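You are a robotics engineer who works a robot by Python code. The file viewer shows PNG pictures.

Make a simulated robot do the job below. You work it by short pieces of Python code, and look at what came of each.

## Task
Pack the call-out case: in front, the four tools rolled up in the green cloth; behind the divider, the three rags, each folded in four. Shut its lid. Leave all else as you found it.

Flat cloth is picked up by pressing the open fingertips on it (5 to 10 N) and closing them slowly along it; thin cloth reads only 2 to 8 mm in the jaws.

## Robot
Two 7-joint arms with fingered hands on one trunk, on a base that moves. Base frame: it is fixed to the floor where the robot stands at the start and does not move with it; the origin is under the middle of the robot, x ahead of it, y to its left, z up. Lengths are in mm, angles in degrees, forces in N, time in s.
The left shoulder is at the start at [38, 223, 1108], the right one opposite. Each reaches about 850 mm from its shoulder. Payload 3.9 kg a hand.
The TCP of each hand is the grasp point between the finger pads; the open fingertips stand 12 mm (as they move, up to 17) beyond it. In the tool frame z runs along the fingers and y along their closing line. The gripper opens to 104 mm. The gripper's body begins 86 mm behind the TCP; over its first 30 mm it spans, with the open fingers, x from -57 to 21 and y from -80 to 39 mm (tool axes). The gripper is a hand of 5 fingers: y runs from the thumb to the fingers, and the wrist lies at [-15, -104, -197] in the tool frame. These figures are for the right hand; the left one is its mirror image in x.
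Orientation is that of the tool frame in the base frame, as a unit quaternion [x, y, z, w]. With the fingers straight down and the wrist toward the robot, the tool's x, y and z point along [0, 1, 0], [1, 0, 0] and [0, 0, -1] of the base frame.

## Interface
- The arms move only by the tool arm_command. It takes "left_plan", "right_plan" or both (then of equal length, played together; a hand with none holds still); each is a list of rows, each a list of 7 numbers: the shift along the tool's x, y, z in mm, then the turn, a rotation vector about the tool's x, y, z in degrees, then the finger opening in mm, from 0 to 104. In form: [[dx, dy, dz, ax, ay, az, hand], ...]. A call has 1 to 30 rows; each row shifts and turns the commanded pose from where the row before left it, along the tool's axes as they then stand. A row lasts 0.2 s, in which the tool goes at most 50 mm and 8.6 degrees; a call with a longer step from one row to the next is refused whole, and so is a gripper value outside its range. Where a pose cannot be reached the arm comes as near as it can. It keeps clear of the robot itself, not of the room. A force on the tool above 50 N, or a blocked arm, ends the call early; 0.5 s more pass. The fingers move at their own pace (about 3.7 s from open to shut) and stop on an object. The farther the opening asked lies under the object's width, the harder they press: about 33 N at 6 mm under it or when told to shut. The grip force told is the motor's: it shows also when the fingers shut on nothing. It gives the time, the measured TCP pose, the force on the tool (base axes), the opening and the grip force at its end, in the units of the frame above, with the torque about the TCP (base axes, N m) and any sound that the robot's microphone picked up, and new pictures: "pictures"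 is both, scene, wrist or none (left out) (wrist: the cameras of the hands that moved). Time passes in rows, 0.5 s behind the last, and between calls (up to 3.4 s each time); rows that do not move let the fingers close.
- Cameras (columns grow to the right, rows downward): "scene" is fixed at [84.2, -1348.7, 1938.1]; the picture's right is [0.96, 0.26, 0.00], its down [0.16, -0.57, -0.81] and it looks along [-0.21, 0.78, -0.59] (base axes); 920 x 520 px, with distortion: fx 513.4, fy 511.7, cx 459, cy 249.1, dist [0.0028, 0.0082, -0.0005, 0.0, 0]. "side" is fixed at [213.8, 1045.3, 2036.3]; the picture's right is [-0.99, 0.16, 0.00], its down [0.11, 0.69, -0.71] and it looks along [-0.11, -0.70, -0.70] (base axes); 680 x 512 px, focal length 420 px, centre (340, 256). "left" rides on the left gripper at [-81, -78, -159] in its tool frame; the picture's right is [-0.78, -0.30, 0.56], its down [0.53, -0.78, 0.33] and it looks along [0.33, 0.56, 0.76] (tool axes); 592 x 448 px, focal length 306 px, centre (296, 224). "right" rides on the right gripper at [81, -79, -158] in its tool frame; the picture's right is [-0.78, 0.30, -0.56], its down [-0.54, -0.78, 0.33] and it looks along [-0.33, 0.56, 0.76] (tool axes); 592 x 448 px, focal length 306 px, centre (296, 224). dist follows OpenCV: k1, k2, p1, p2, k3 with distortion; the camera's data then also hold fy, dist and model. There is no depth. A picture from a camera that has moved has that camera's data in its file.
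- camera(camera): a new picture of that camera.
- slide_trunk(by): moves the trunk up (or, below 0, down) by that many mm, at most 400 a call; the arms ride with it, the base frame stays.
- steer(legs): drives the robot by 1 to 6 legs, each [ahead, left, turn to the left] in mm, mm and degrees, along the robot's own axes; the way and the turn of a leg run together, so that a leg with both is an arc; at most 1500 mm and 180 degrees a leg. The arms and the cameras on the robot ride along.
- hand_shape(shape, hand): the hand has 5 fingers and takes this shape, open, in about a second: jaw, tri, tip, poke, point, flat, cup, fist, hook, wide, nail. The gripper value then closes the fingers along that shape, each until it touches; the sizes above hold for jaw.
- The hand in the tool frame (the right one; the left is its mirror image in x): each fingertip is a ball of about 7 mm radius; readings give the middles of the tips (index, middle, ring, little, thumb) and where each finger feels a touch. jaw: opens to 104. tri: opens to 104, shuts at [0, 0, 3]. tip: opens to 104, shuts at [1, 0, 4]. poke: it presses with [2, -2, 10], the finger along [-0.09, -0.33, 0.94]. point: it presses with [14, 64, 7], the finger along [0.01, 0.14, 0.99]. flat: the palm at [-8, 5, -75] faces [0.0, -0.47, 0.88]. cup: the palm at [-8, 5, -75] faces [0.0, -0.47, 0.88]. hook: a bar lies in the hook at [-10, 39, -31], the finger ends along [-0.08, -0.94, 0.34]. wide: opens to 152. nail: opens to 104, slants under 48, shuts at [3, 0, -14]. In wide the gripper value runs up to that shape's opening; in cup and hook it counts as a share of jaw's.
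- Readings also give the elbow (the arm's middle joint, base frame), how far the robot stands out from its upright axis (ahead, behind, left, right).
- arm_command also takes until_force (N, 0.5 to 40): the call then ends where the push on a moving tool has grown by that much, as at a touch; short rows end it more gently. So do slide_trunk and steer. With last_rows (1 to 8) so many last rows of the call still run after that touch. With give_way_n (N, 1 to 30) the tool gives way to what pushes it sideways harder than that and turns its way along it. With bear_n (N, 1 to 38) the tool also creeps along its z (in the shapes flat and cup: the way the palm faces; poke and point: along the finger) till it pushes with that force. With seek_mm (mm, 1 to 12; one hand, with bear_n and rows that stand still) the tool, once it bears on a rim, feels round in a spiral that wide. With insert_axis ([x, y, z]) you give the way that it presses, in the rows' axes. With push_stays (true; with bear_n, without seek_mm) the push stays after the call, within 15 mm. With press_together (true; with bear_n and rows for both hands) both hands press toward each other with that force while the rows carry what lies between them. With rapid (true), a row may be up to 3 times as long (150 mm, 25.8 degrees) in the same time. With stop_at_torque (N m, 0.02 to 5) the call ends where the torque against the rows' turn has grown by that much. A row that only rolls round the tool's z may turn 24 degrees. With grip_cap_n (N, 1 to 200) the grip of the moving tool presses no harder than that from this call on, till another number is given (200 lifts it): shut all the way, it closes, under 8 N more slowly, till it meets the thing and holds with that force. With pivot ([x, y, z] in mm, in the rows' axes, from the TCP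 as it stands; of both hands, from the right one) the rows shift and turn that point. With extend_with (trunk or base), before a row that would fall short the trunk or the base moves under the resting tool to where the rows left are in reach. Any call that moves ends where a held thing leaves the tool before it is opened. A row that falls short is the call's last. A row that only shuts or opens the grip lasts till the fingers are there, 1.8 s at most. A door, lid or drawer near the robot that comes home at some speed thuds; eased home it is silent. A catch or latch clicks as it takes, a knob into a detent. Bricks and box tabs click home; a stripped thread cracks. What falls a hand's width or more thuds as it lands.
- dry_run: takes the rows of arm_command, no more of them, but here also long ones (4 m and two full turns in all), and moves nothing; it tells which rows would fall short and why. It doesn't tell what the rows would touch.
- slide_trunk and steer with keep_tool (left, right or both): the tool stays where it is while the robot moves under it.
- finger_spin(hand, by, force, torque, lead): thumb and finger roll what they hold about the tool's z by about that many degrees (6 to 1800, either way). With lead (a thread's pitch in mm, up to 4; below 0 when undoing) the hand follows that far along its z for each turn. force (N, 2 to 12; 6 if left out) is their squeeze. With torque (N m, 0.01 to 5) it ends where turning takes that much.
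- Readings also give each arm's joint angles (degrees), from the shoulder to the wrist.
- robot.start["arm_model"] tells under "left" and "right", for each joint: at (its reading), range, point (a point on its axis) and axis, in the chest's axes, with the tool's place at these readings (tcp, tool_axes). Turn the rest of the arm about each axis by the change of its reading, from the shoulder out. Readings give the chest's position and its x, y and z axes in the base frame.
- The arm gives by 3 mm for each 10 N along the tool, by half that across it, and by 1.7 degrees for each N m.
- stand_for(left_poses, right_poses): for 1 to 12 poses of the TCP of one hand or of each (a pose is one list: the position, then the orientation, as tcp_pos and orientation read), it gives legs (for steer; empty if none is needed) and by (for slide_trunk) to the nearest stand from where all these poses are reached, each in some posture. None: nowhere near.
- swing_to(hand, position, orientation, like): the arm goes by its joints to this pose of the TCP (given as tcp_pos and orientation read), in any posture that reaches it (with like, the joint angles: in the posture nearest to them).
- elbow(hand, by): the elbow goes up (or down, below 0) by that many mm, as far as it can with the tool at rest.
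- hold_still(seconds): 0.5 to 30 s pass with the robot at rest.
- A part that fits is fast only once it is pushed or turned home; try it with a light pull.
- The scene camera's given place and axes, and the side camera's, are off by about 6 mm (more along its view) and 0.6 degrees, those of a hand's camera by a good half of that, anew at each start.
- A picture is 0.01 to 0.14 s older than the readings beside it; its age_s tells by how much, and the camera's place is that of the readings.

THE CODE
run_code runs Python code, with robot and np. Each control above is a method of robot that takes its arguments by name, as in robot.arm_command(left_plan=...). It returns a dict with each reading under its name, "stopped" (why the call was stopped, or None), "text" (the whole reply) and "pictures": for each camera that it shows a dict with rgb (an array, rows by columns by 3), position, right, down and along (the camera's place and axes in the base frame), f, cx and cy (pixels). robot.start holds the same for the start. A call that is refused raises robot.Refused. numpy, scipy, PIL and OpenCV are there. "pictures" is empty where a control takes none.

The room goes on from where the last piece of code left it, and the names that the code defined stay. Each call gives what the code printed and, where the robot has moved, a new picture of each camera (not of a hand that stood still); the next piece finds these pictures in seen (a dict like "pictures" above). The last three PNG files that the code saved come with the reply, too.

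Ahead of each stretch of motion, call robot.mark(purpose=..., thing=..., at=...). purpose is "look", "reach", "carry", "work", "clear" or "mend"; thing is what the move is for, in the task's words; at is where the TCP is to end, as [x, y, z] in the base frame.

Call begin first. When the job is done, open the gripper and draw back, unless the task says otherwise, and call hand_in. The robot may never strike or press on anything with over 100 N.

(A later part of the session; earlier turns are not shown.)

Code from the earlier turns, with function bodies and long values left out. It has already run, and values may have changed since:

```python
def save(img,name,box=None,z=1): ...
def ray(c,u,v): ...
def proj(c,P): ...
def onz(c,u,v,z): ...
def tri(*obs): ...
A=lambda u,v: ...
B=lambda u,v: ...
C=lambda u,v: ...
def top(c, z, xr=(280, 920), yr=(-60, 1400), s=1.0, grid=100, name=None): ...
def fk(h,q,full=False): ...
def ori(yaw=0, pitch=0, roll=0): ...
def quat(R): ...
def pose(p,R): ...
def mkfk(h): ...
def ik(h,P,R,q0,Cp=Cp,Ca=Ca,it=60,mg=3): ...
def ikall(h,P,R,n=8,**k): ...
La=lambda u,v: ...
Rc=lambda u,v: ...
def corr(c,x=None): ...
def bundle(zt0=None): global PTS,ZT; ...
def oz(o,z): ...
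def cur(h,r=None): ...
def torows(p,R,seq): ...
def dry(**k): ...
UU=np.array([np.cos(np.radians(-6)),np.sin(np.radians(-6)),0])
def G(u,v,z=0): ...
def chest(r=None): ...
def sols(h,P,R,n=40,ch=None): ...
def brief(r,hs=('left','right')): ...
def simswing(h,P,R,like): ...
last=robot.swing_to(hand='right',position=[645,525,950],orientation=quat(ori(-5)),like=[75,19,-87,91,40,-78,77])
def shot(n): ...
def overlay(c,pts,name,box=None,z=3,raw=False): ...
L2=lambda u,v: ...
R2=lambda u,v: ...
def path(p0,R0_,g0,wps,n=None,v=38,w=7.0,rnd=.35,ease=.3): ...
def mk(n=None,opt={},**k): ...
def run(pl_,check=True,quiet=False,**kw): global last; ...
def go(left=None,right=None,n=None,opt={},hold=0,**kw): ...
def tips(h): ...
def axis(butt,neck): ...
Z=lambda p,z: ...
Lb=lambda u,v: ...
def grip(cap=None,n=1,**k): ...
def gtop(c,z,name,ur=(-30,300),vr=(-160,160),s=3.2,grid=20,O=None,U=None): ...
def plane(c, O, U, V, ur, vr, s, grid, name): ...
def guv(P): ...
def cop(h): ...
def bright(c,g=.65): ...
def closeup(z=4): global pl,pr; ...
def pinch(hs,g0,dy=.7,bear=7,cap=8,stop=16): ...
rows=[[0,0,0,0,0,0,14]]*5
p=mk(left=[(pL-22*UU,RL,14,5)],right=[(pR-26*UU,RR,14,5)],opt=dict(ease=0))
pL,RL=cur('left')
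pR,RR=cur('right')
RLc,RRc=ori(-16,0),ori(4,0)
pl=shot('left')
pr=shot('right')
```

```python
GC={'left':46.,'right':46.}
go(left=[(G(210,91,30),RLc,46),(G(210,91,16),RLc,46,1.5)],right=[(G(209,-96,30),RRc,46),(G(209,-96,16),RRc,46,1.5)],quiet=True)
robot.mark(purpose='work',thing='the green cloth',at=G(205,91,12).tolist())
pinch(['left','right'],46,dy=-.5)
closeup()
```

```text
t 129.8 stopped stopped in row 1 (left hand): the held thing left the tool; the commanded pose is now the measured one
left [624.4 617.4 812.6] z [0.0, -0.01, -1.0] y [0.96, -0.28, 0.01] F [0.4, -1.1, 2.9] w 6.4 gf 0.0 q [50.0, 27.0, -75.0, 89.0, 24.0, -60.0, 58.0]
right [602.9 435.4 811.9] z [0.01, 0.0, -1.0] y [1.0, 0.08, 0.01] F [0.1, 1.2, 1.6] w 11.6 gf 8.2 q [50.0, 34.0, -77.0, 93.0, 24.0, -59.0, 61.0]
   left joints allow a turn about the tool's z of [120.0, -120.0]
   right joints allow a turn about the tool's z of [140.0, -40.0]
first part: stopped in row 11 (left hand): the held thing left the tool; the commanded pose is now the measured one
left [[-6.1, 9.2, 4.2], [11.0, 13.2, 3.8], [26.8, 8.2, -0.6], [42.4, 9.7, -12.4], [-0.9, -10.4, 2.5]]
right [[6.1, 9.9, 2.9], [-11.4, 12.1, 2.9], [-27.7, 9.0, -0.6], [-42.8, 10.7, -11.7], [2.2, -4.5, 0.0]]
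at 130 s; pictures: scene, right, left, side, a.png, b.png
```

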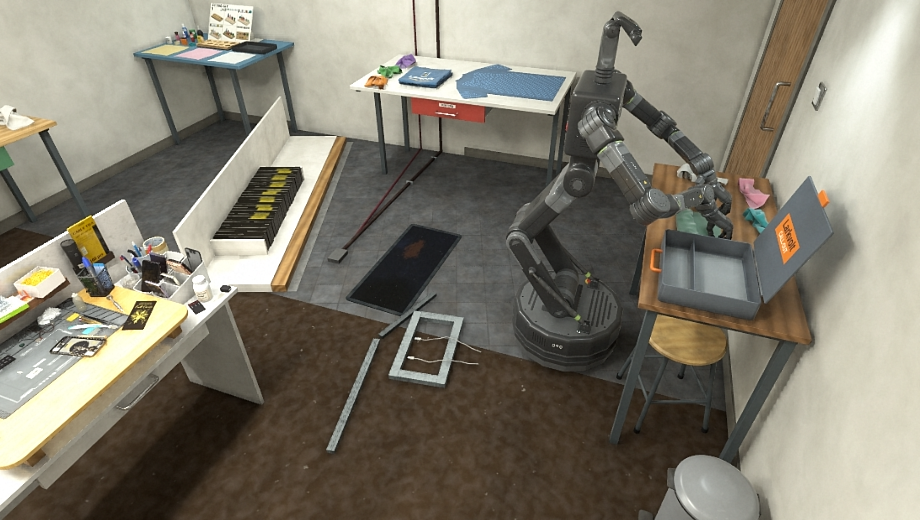

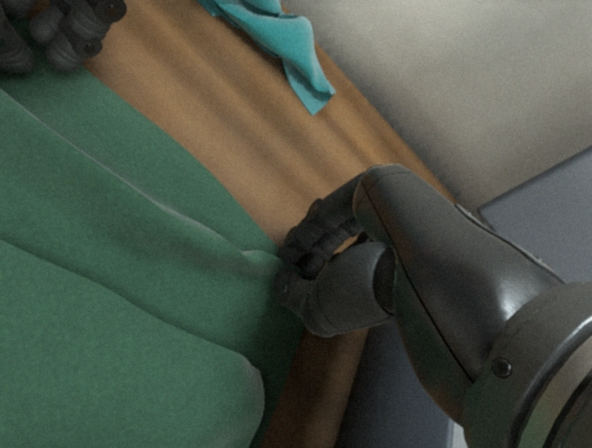

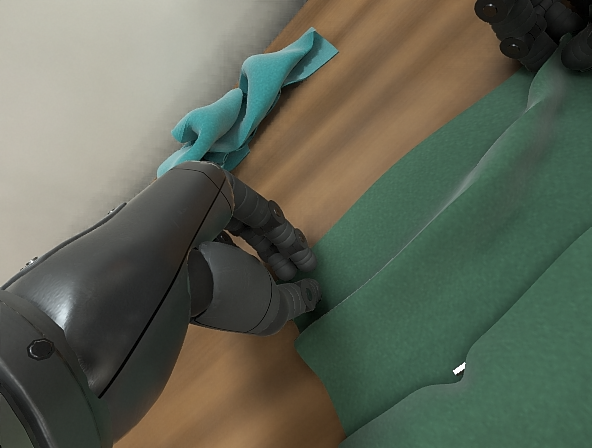

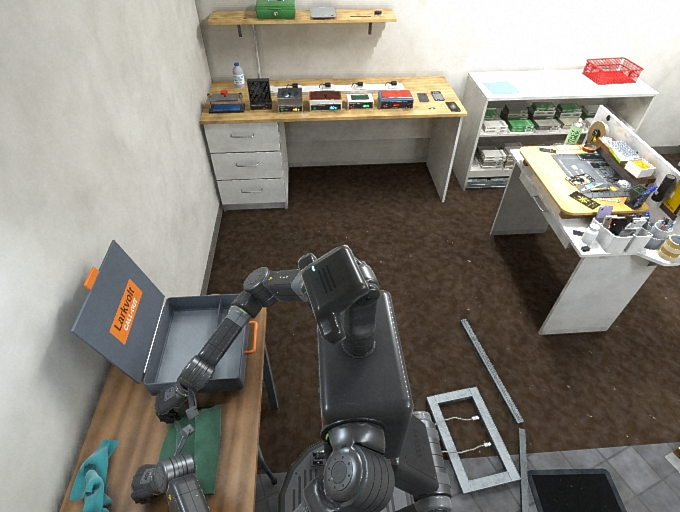

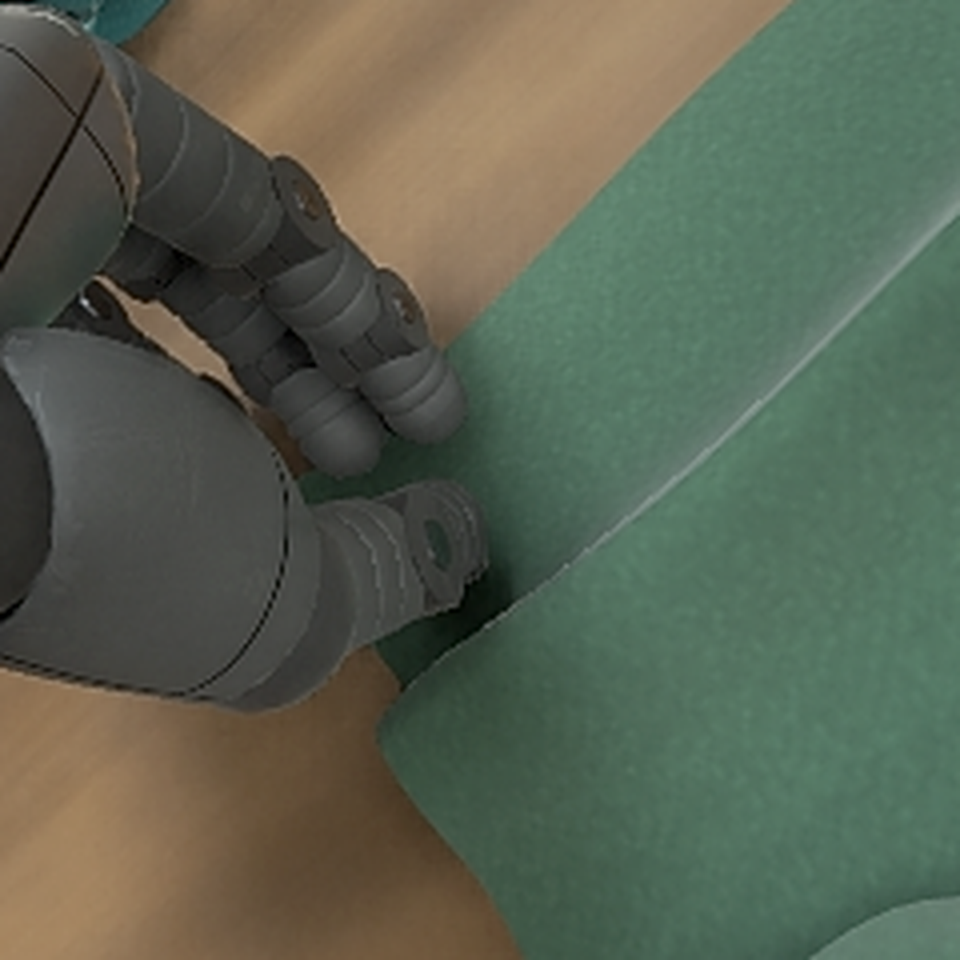

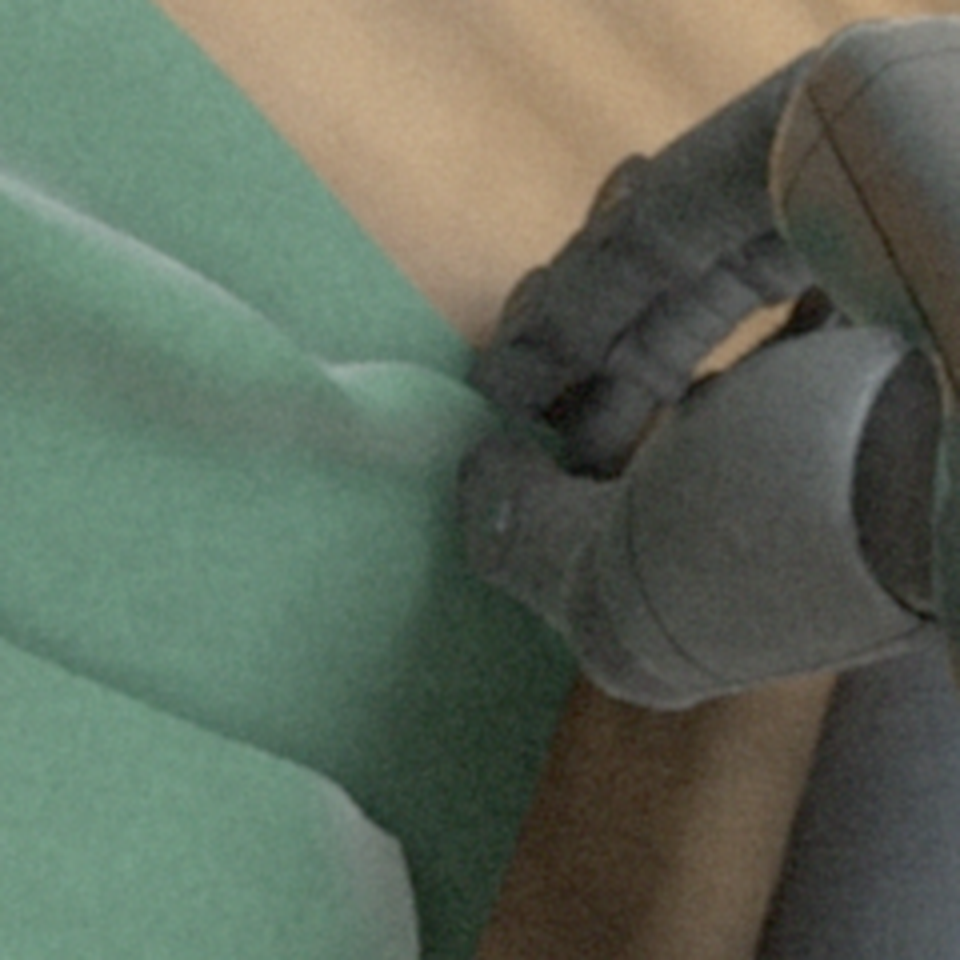

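```python
gtop(bright(pl),802,'a.png',ur=(100,280));gtop(bright(pl),815,'b.png',ur=(100,280));print(guv(tips('left')),guv(tips('right')))
```

```text
[[217.   81.8   8.5]
 [224.   98.    8.8]
 [221.8 114.5  13. ]
 [226.  129.7  24.6]
 [198.6  90.5  10. ]] [[ 215.3  -85.9    9.1]
 [ 220.6 -102.7    9.1]
 [ 220.5 -119.3   12.5]
 [ 224.8 -133.9   23.6]
 [ 201.8  -92.4   11.9]]
at 130 s; pictures: a.png, b.png
```

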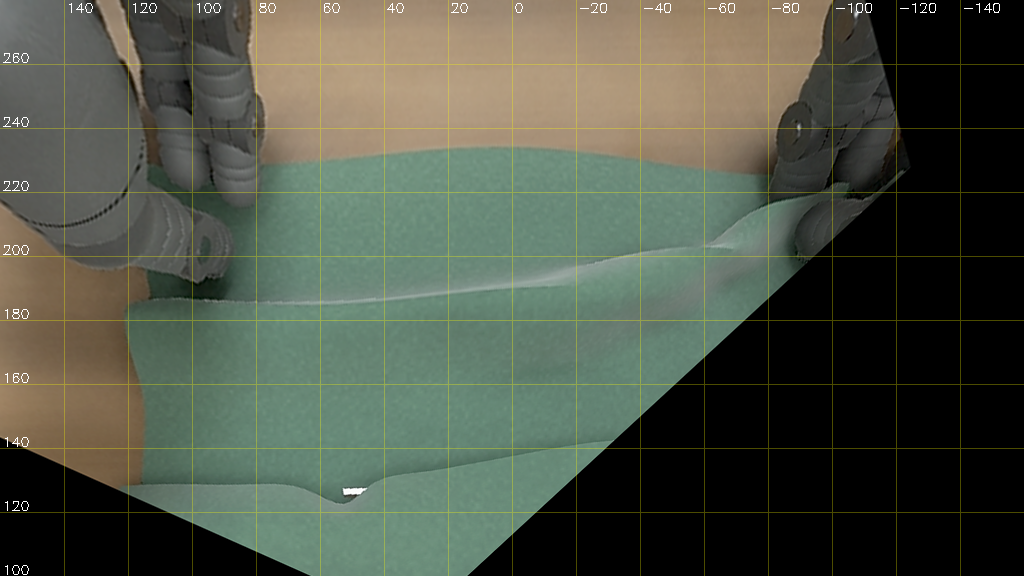

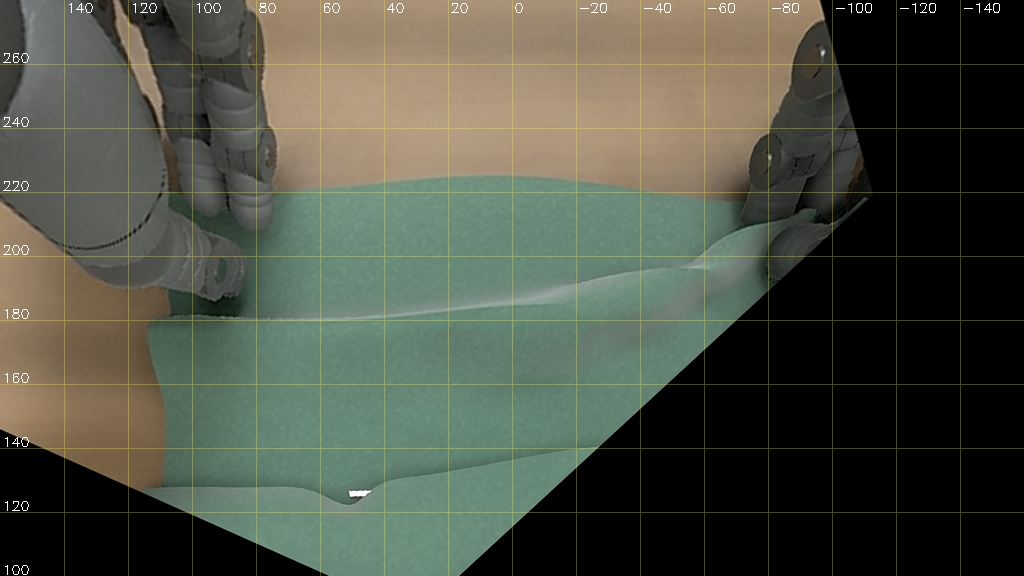

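```python
robot.mark(purpose='mend',thing='the green cloth',at=G(200,92,13).tolist())
RLc=ori(-16,1.0);GC['left']=44.
go(left=[(G(210,91,38),RLc,44,3),(G(200,92,36),RLc,44,3)])
pl=shot('left');gtop(bright(pl),802,'a.png',ur=(100,280));gtop(bright(pl),815,'b.png',ur=(100,280));print(guv(tips('left')))
```

```text
t 131.8 stopped None
left [615.7 621.2 835.3] z [0.02, -0.01, -1.0] y [0.96, -0.27, 0.02] F [-0.1, -0.2, 0.0] w 44.4 gf 0.0 q [50.0, 29.0, -74.0, 95.0, 23.0, -64.0, 59.0]
   left joints allow a turn about the tool's z of [130.0, -140.0]
[[228.3  82.2  31.8]
 [230.5  98.3  32.5]
 [234.6 114.6  36.1]
 [237.8 128.4  47.6]
 [171.1  97.9  31.4]]
at 132 s; pictures: scene, left, side, a.png, b.png
```

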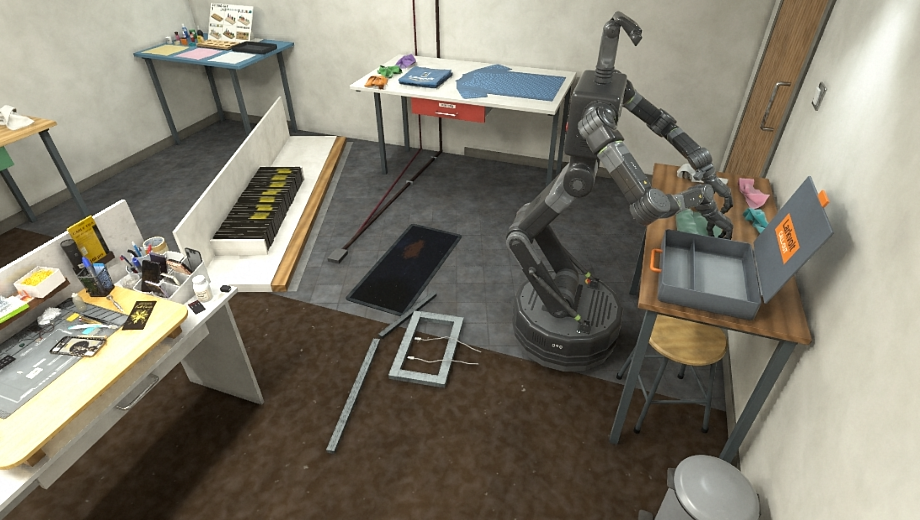

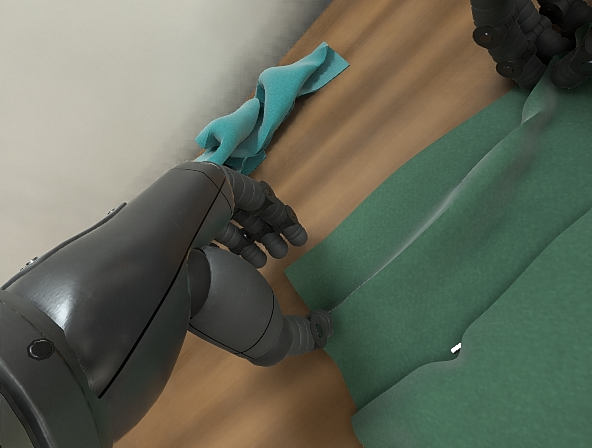

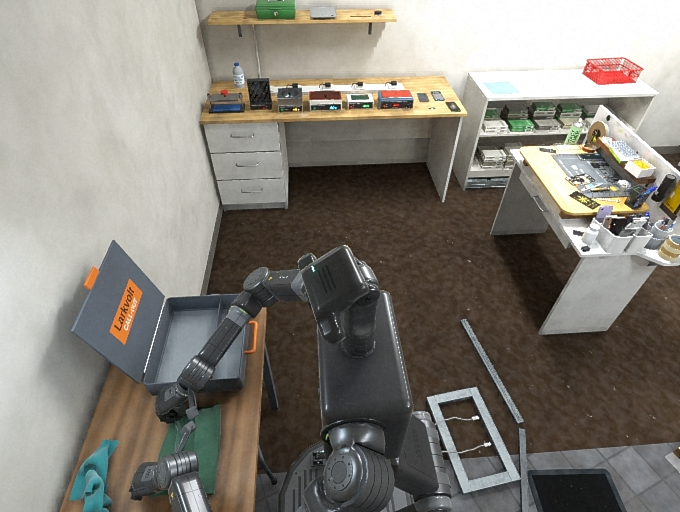

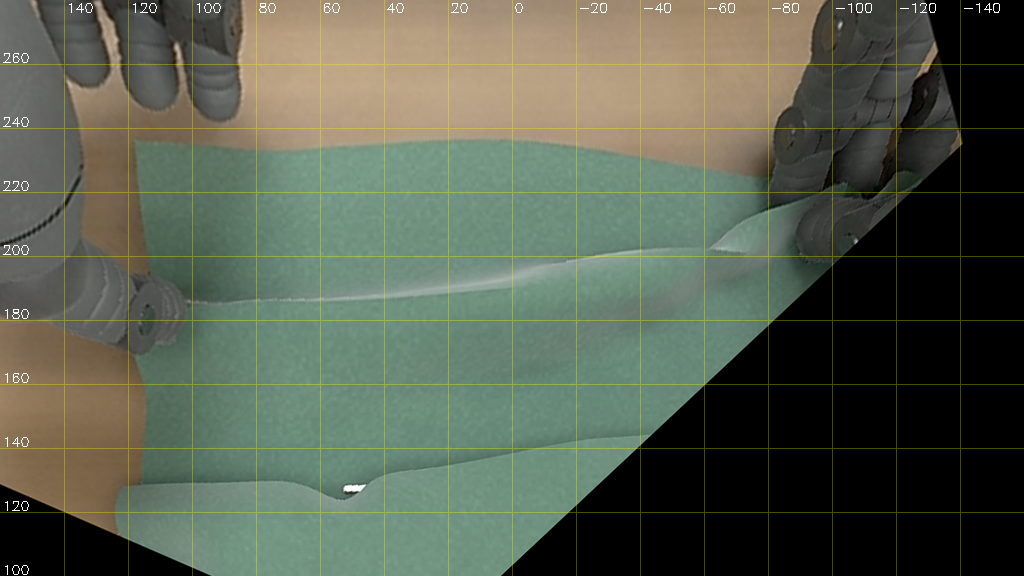

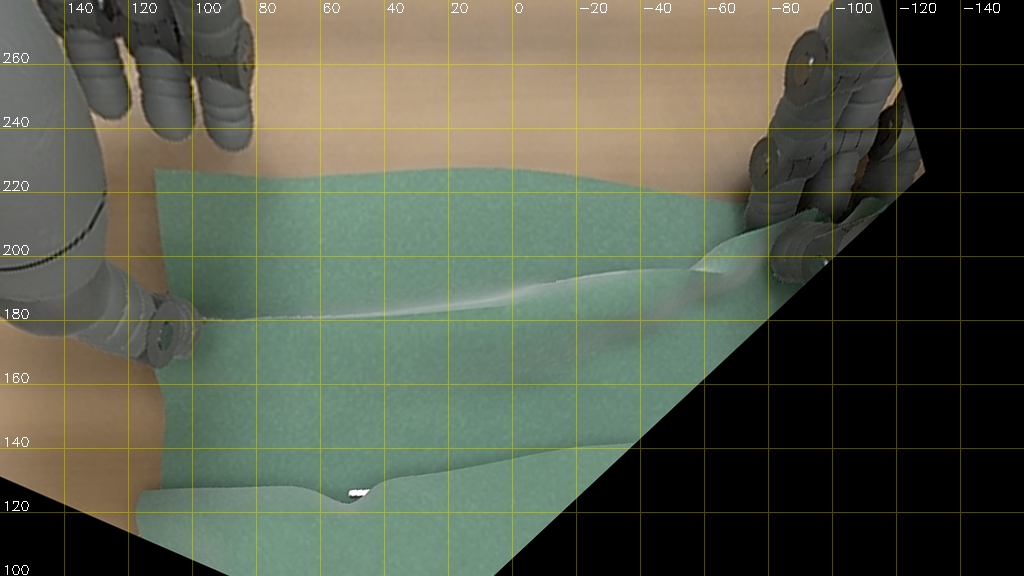

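```python
go(left=[(G(202,92,16),RLc,44)],n=3,quiet=True)
pinch(['left'],44,dy=.3)
print(last['right_grip_force'],last['right_gripper_width'])
closeup()
```

```text
t 137.6 stopped None
left [620.8 619.3 810.9] z [0.02, -0.01, -1.0] y [0.96, -0.28, 0.02] F [0.0, 0.1, 2.6] w 12.4 gf 8.2 q [48.0, 27.0, -75.0, 90.0, 21.0, -60.0, 58.0]
   left joints allow a turn about the tool's z of [120.0, -130.0]
   left_mean force [0.13, 0.79, 4.54]
   right_mean force [-0.31, 0.23, 0.21]
first part: stopped in row 11 (left hand): the held thing left the tool; the commanded pose is now the measured one
left [[-6.3, 9.6, 3.1], [11.1, 13.6, 3.9], [27.5, 8.5, 0.0], [42.9, 10.5, -12.0], [-1.3, -5.5, -0.1]]
7.9 10.4
at 138 s; pictures: scene, left, side, a.png, b.png
```

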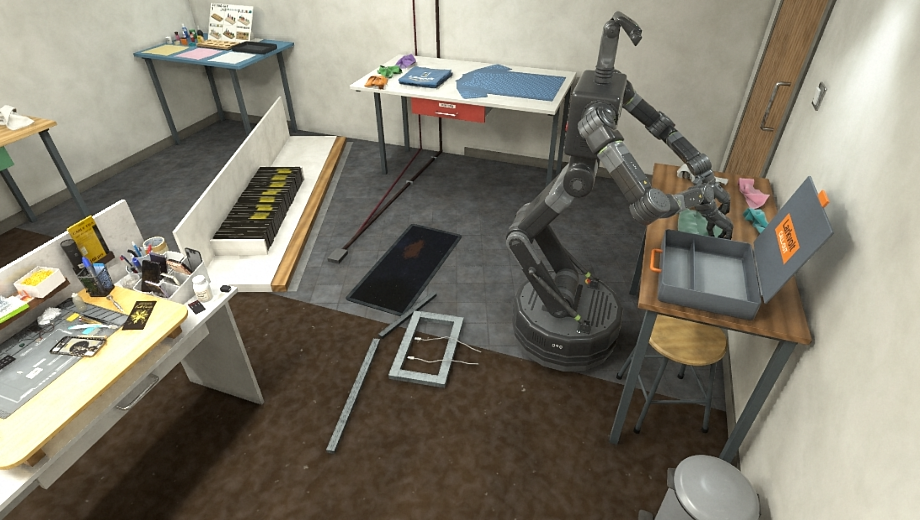

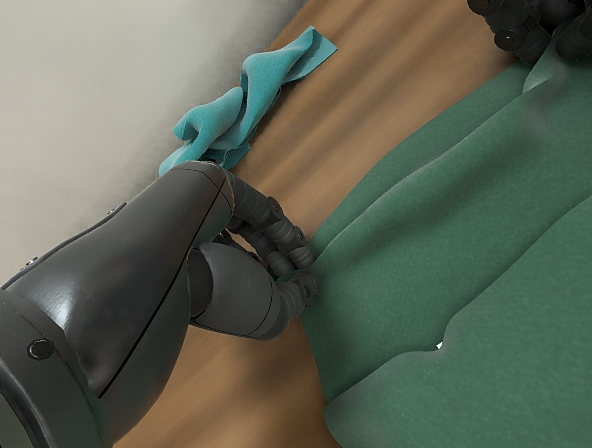

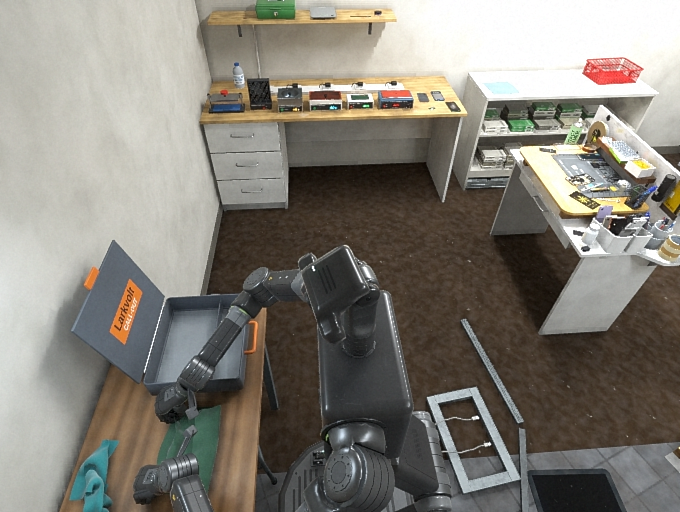

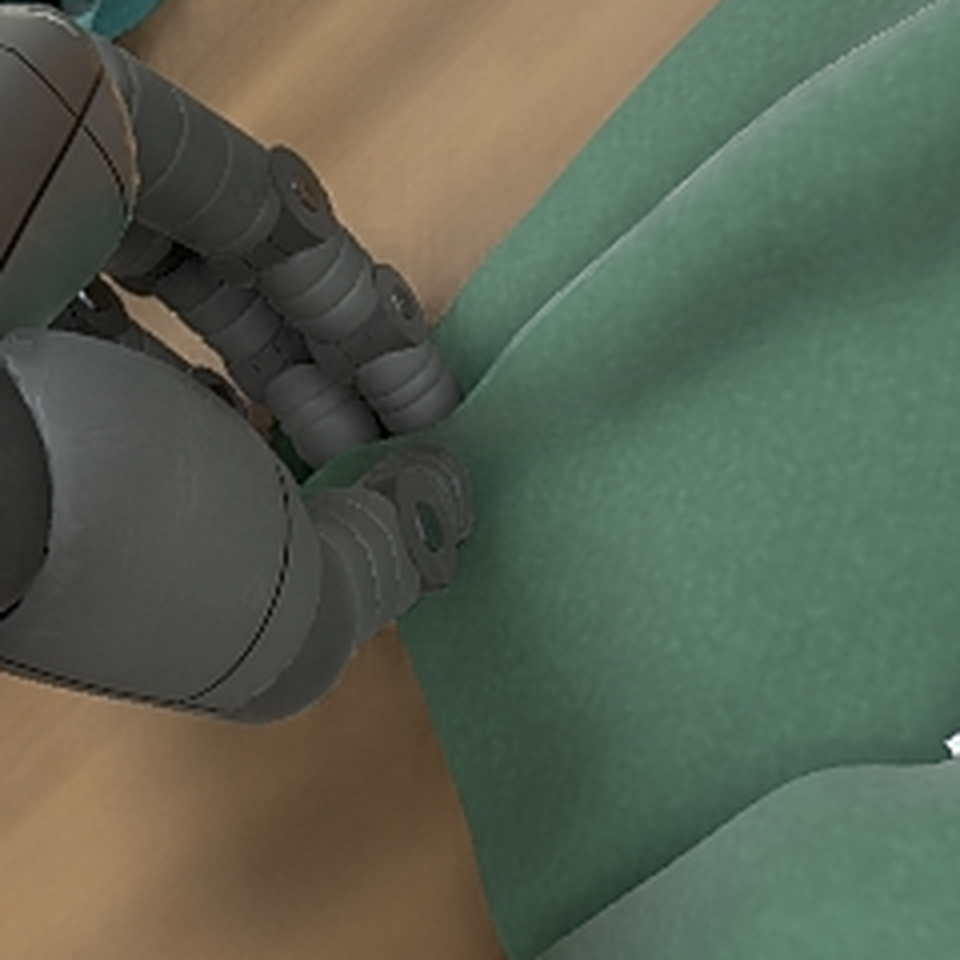

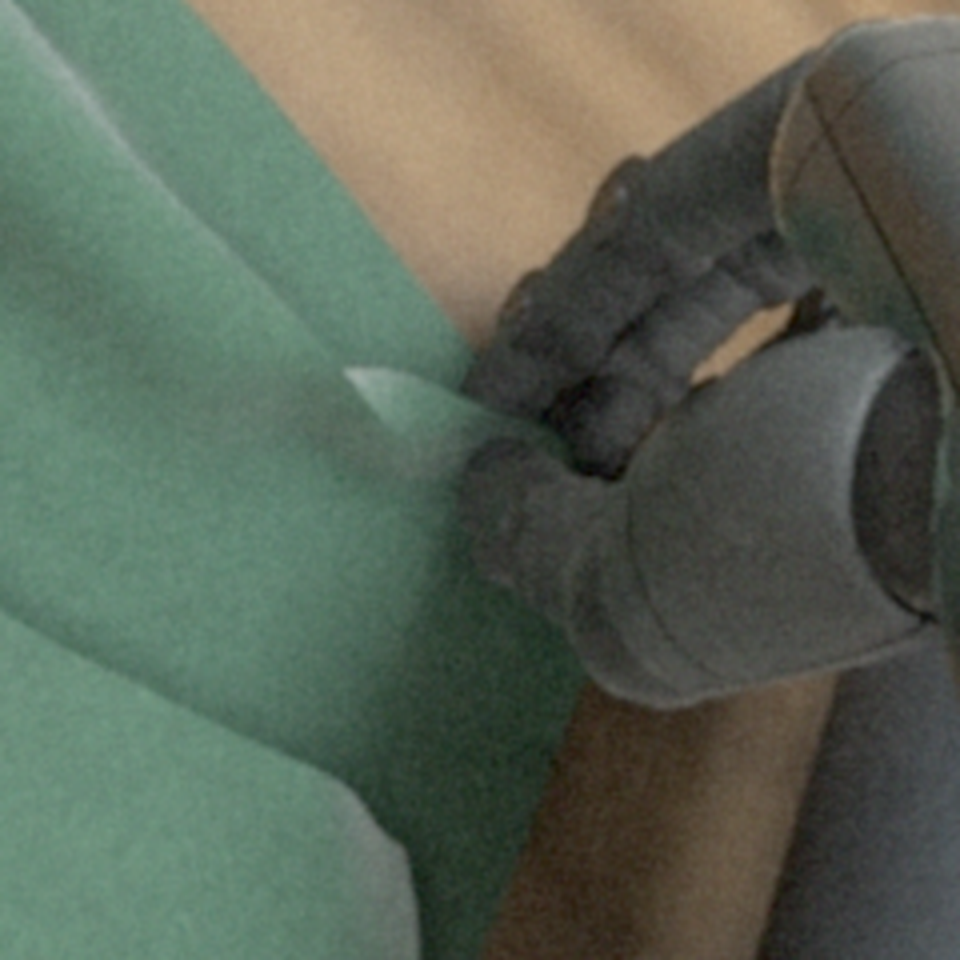

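```python
robot.mark(purpose='work',thing='the four tools rolled up in the green cloth',at=G(135,93,70).tolist())
print(guv(cur('left')[0]),guv(cur('right')[0]))
go(left=[(G(199,92,40),ori(-16,2),0,2.5),(G(175,93,64),ori(-16,8),0,2.5),(G(135,94,70),ori(-16,20),0,3)],
   right=[(G(200,-96,40),ori(4,2),0,2.5),(G(175,-96,64),ori(4,8),0,2.5),(G(135,-97,70),ori(4,20),0,3)])
pl=shot('left');pr=shot('right');gtop(bright(pl),815,'a.png',ur=(40,240));gtop(bright(pr),815,'b.png',ur=(40,240))
```

```text
[[205.2  91.   10.9]] [[206.9 -93.   12. ]]
t 139.9 stopped None
left [550.9 629.9 868.9] z [0.33, -0.09, -0.94] y [0.91, -0.26, 0.34] F [-0.3, -0.4, -0.1] w 12.4 gf 7.7 q [38.0, 38.0, -75.0, 117.0, -8.0, -67.0, 74.0]
right [530.8 440.  870.2] z [0.34, 0.02, -0.94] y [0.94, 0.06, 0.34] F [0.0, 0.3, -0.3] w 10.4 gf 8.5 q [38.0, 44.0, -77.0, 120.0, -9.0, -67.0, 78.0]
   left joints allow a turn about the tool's z of [80.0, -90.0]
   right joints allow a turn about the tool's z of [100.0, -80.0]
at 140 s; pictures: scene, right, left, side, a.png, b.png
```

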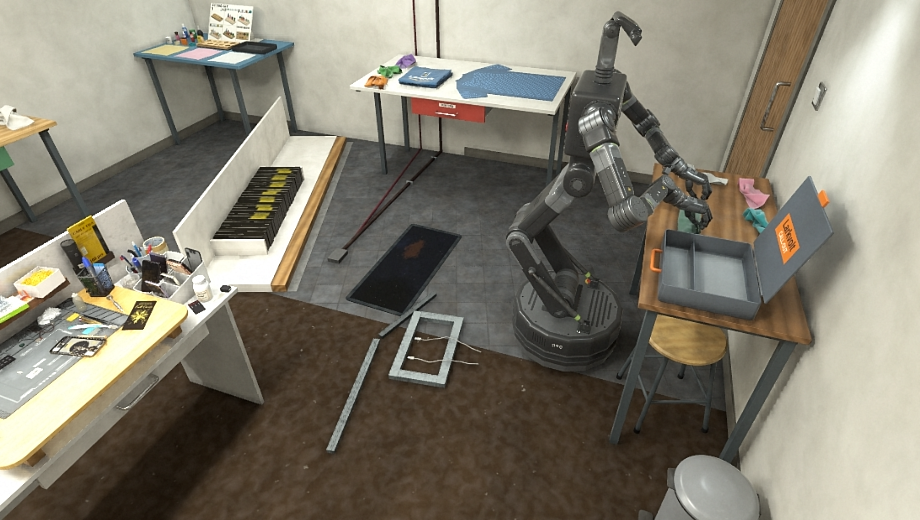

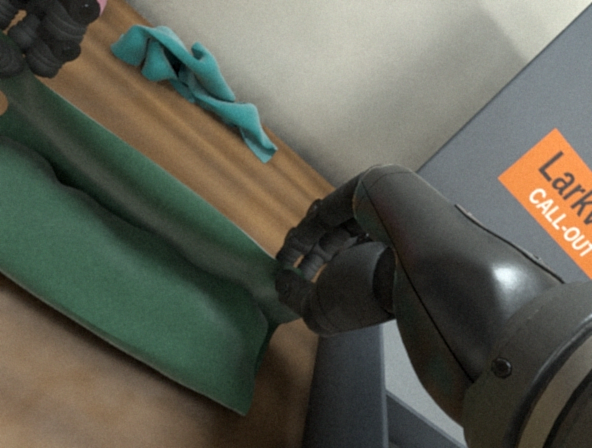

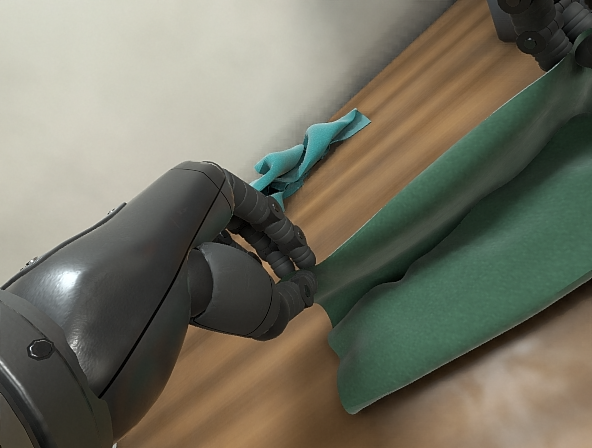

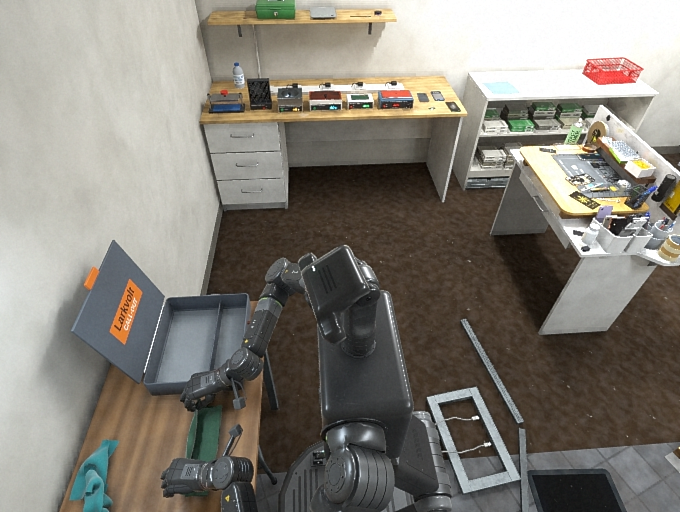

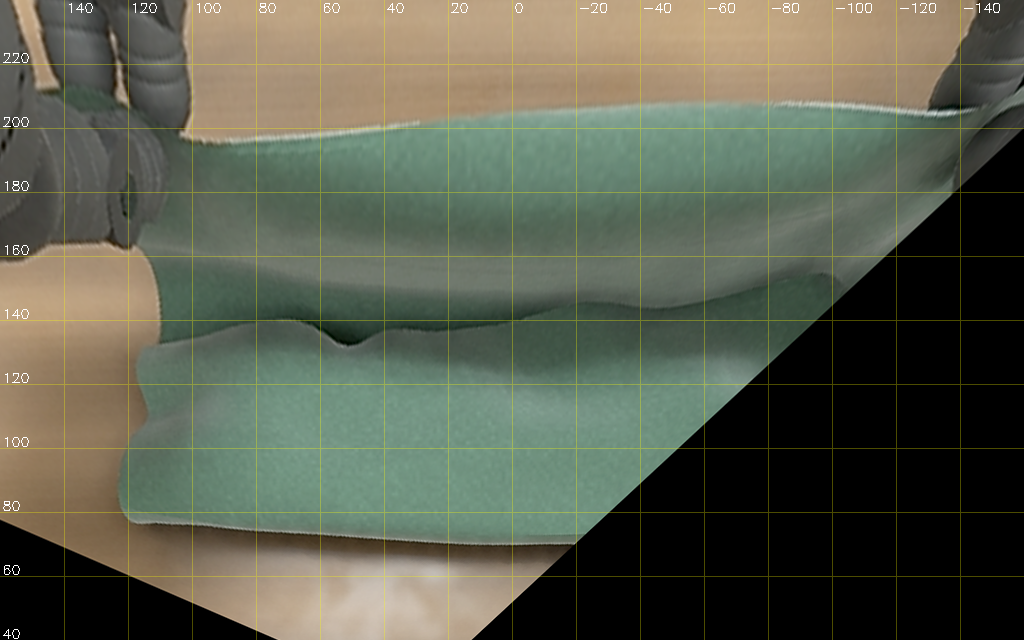

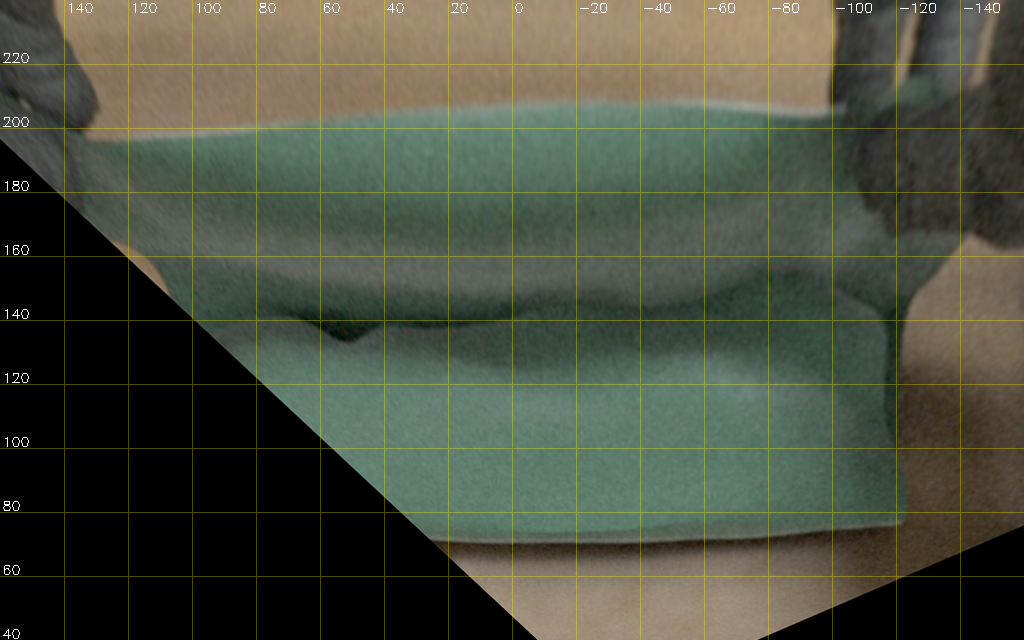

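```python
go(left=[(G(105,96,58),ori(-16,30),0,3),(G(74,97,42),ori(-16,40),0,4)],
   right=[(G(105,-99,58),ori(4,30),0,3),(G(74,-101,42),ori(4,40),0,4)])
pl=shot('left');pr=shot('right');gtop(bright(pl),815,'a.png',ur=(20,220));gtop(bright(pr),815,'b.png',ur=(20,220))
```

```text
t 142.0 stopped None
left [489.6 638.3 842. ] z [0.62, -0.18, -0.76] y [0.73, -0.22, 0.65] F [-0.1, -2.3, 0.0] w 12.4 gf 8.7 q [20.0, 40.0, -81.0, 116.0, -55.0, -64.0, 95.0]
right [469.5 442.4 842.6] z [0.64, 0.05, -0.76] y [0.76, 0.06, 0.65] F [-0.1, 2.3, -0.3] w 10.4 gf 7.9 q [20.0, 46.0, -82.0, 118.0, -56.0, -66.0, 100.0]
   left joints allow a turn about the tool's z of [120.0, -120.0]
   right joints allow a turn about the tool's z of [150.0, -120.0]
at 142 s; pictures: scene, right, left, side, a.png, b.png
```

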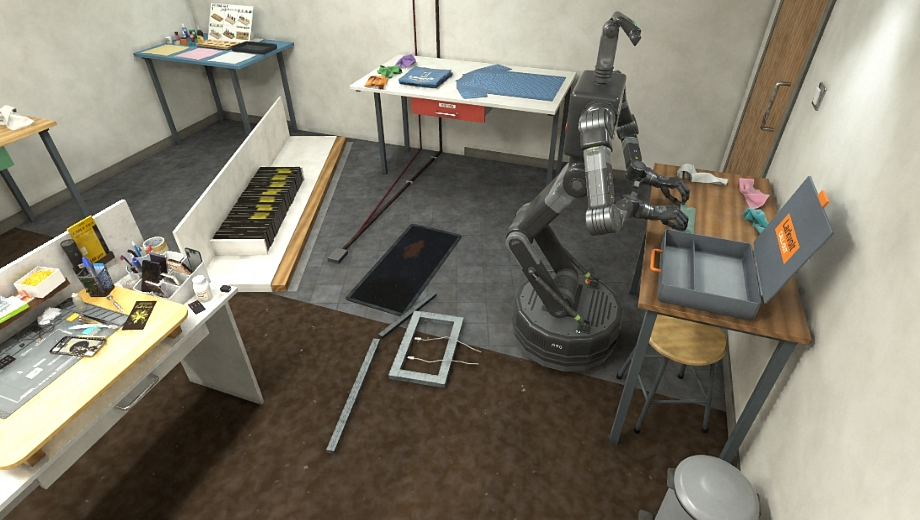

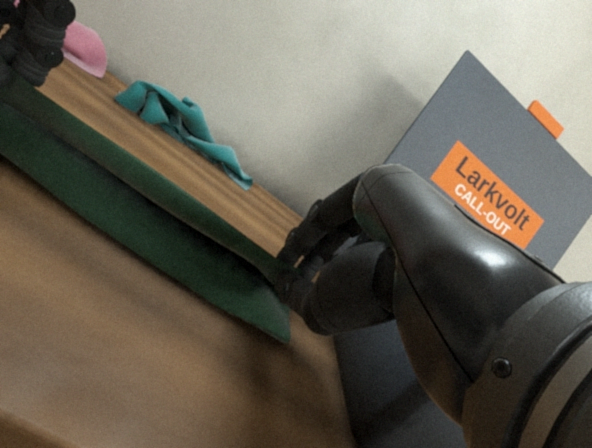

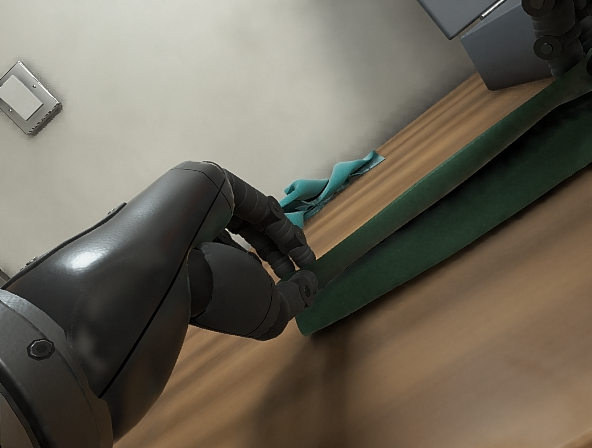

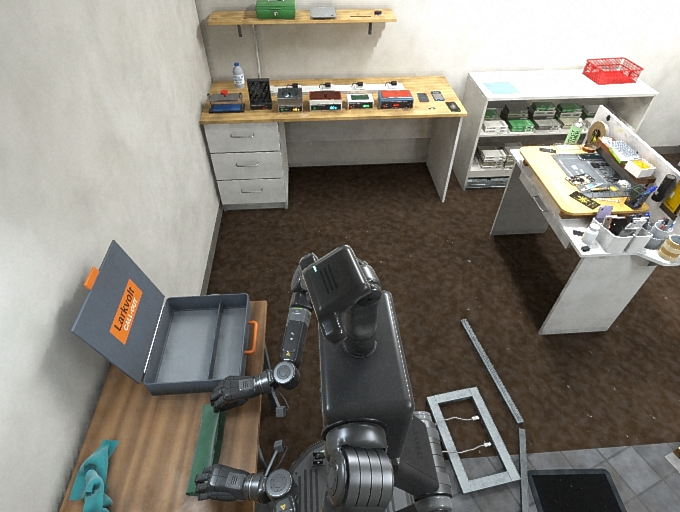

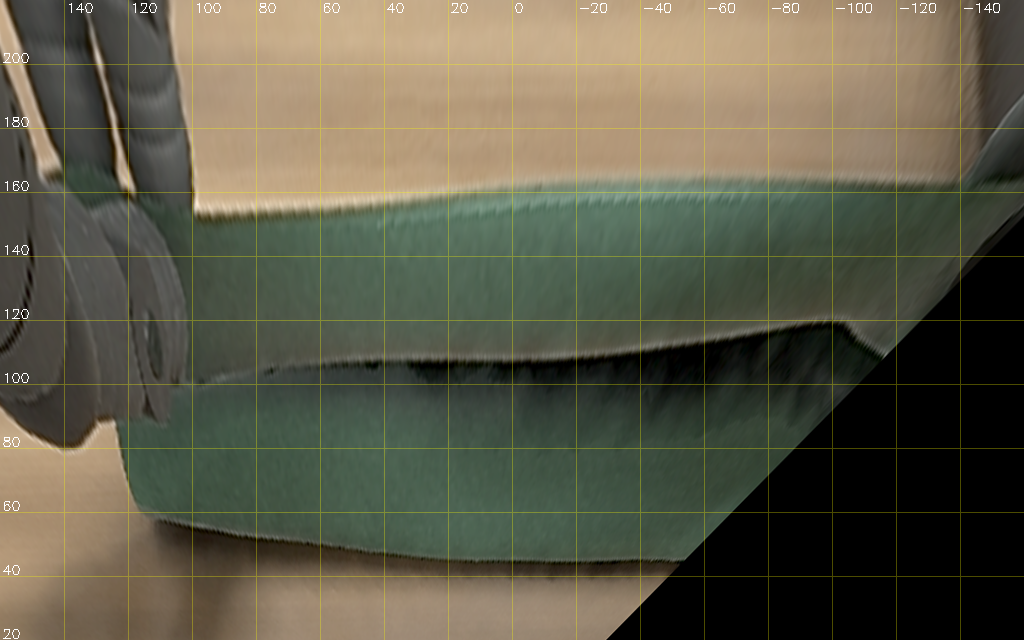

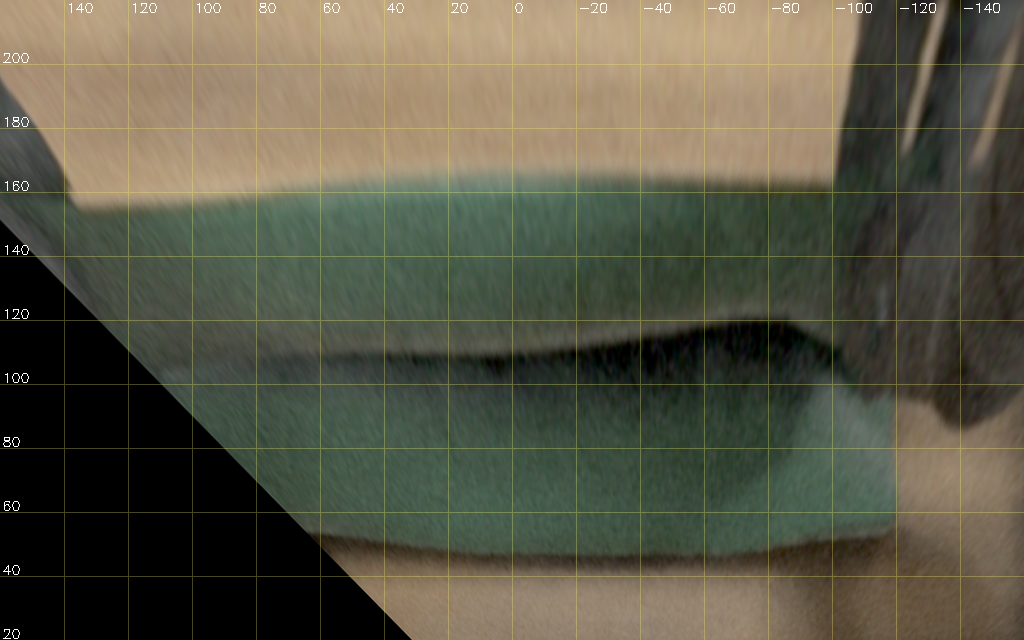

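```python
s_=shot('side');gtop(bright(s_),815,'a.png',ur=(-20,200));save(bright(s_)['rgb'],'b.png',(160,380,270,510),8);save(bright(shot('scene'))['rgb'],'c.png',(650,180,730,245),12)
```

```text
at 142 s; pictures: a.png, b.png, c.png
```

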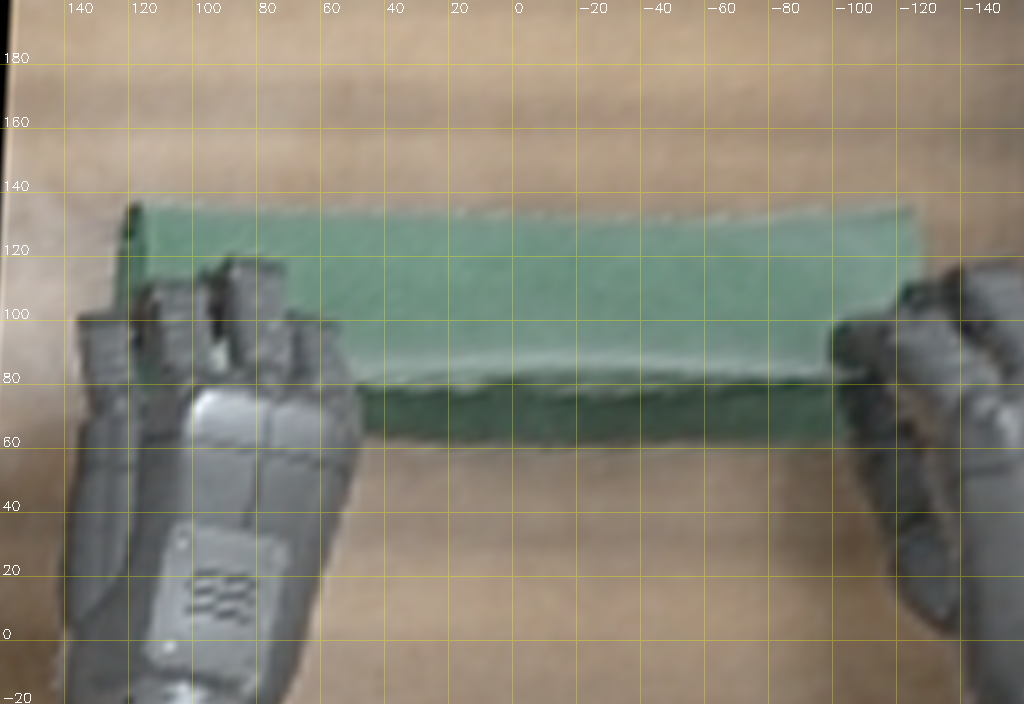

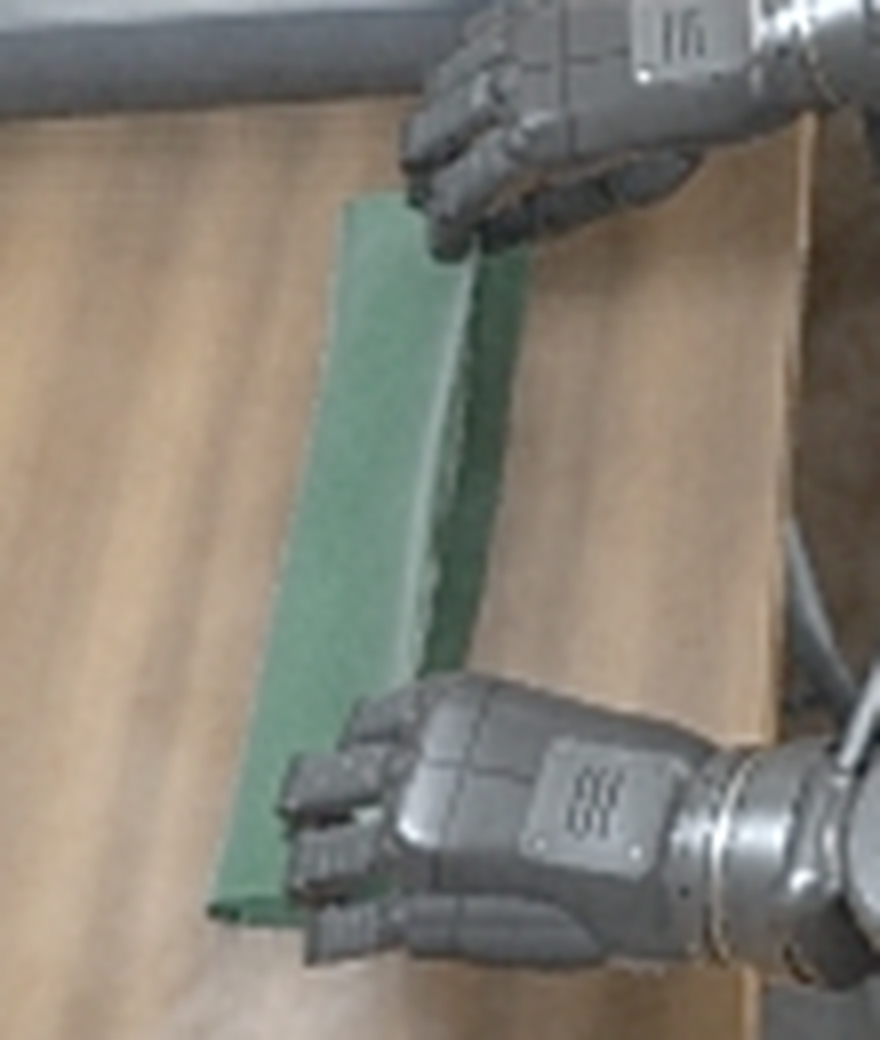

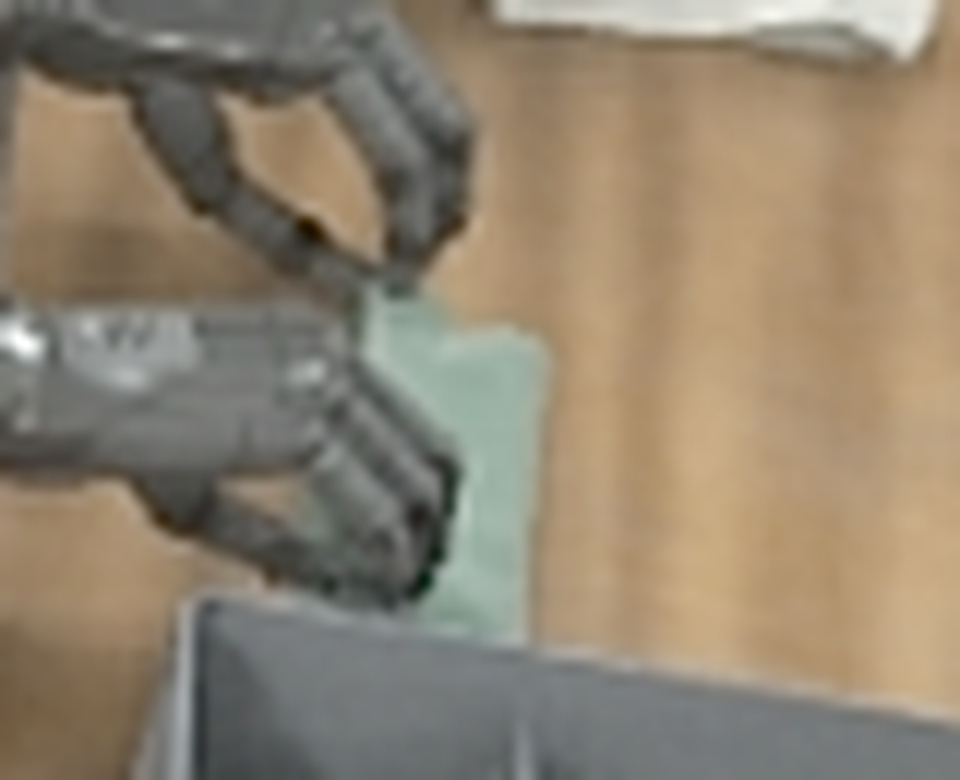

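```python
go(left=[(G(48,96,37),ori(-16,42),0)],right=[(G(48,-100,37),ori(4,42),0)],n=6)
s_=shot('side');gtop(bright(s_),815,'a.png',ur=(-20,200));save(bright(shot('scene'))['rgb'],'c.png',(650,180,730,245),12)
```

```text
t 144.4 stopped None
left [466.8 641.2 836.8] z [0.64, -0.18, -0.75] y [0.72, -0.2, 0.66] F [-0.1, -1.6, 0.1] w 12.4 gf 7.9 q [16.0, 40.0, -82.0, 116.0, -61.0, -66.0, 98.0]
right [445.5 445.5 836.1] z [0.67, 0.05, -0.74] y [0.74, 0.04, 0.67] F [0.4, 2.3, -0.4] w 10.4 gf 7.8 q [16.0, 46.0, -84.0, 118.0, -62.0, -69.0, 102.0]
   left joints allow a turn about the tool's z of [300.0, -120.0]
   right joints allow a turn about the tool's z of [140.0, -290.0]
at 144 s; pictures: scene, right, left, side, a.png, c.png
```

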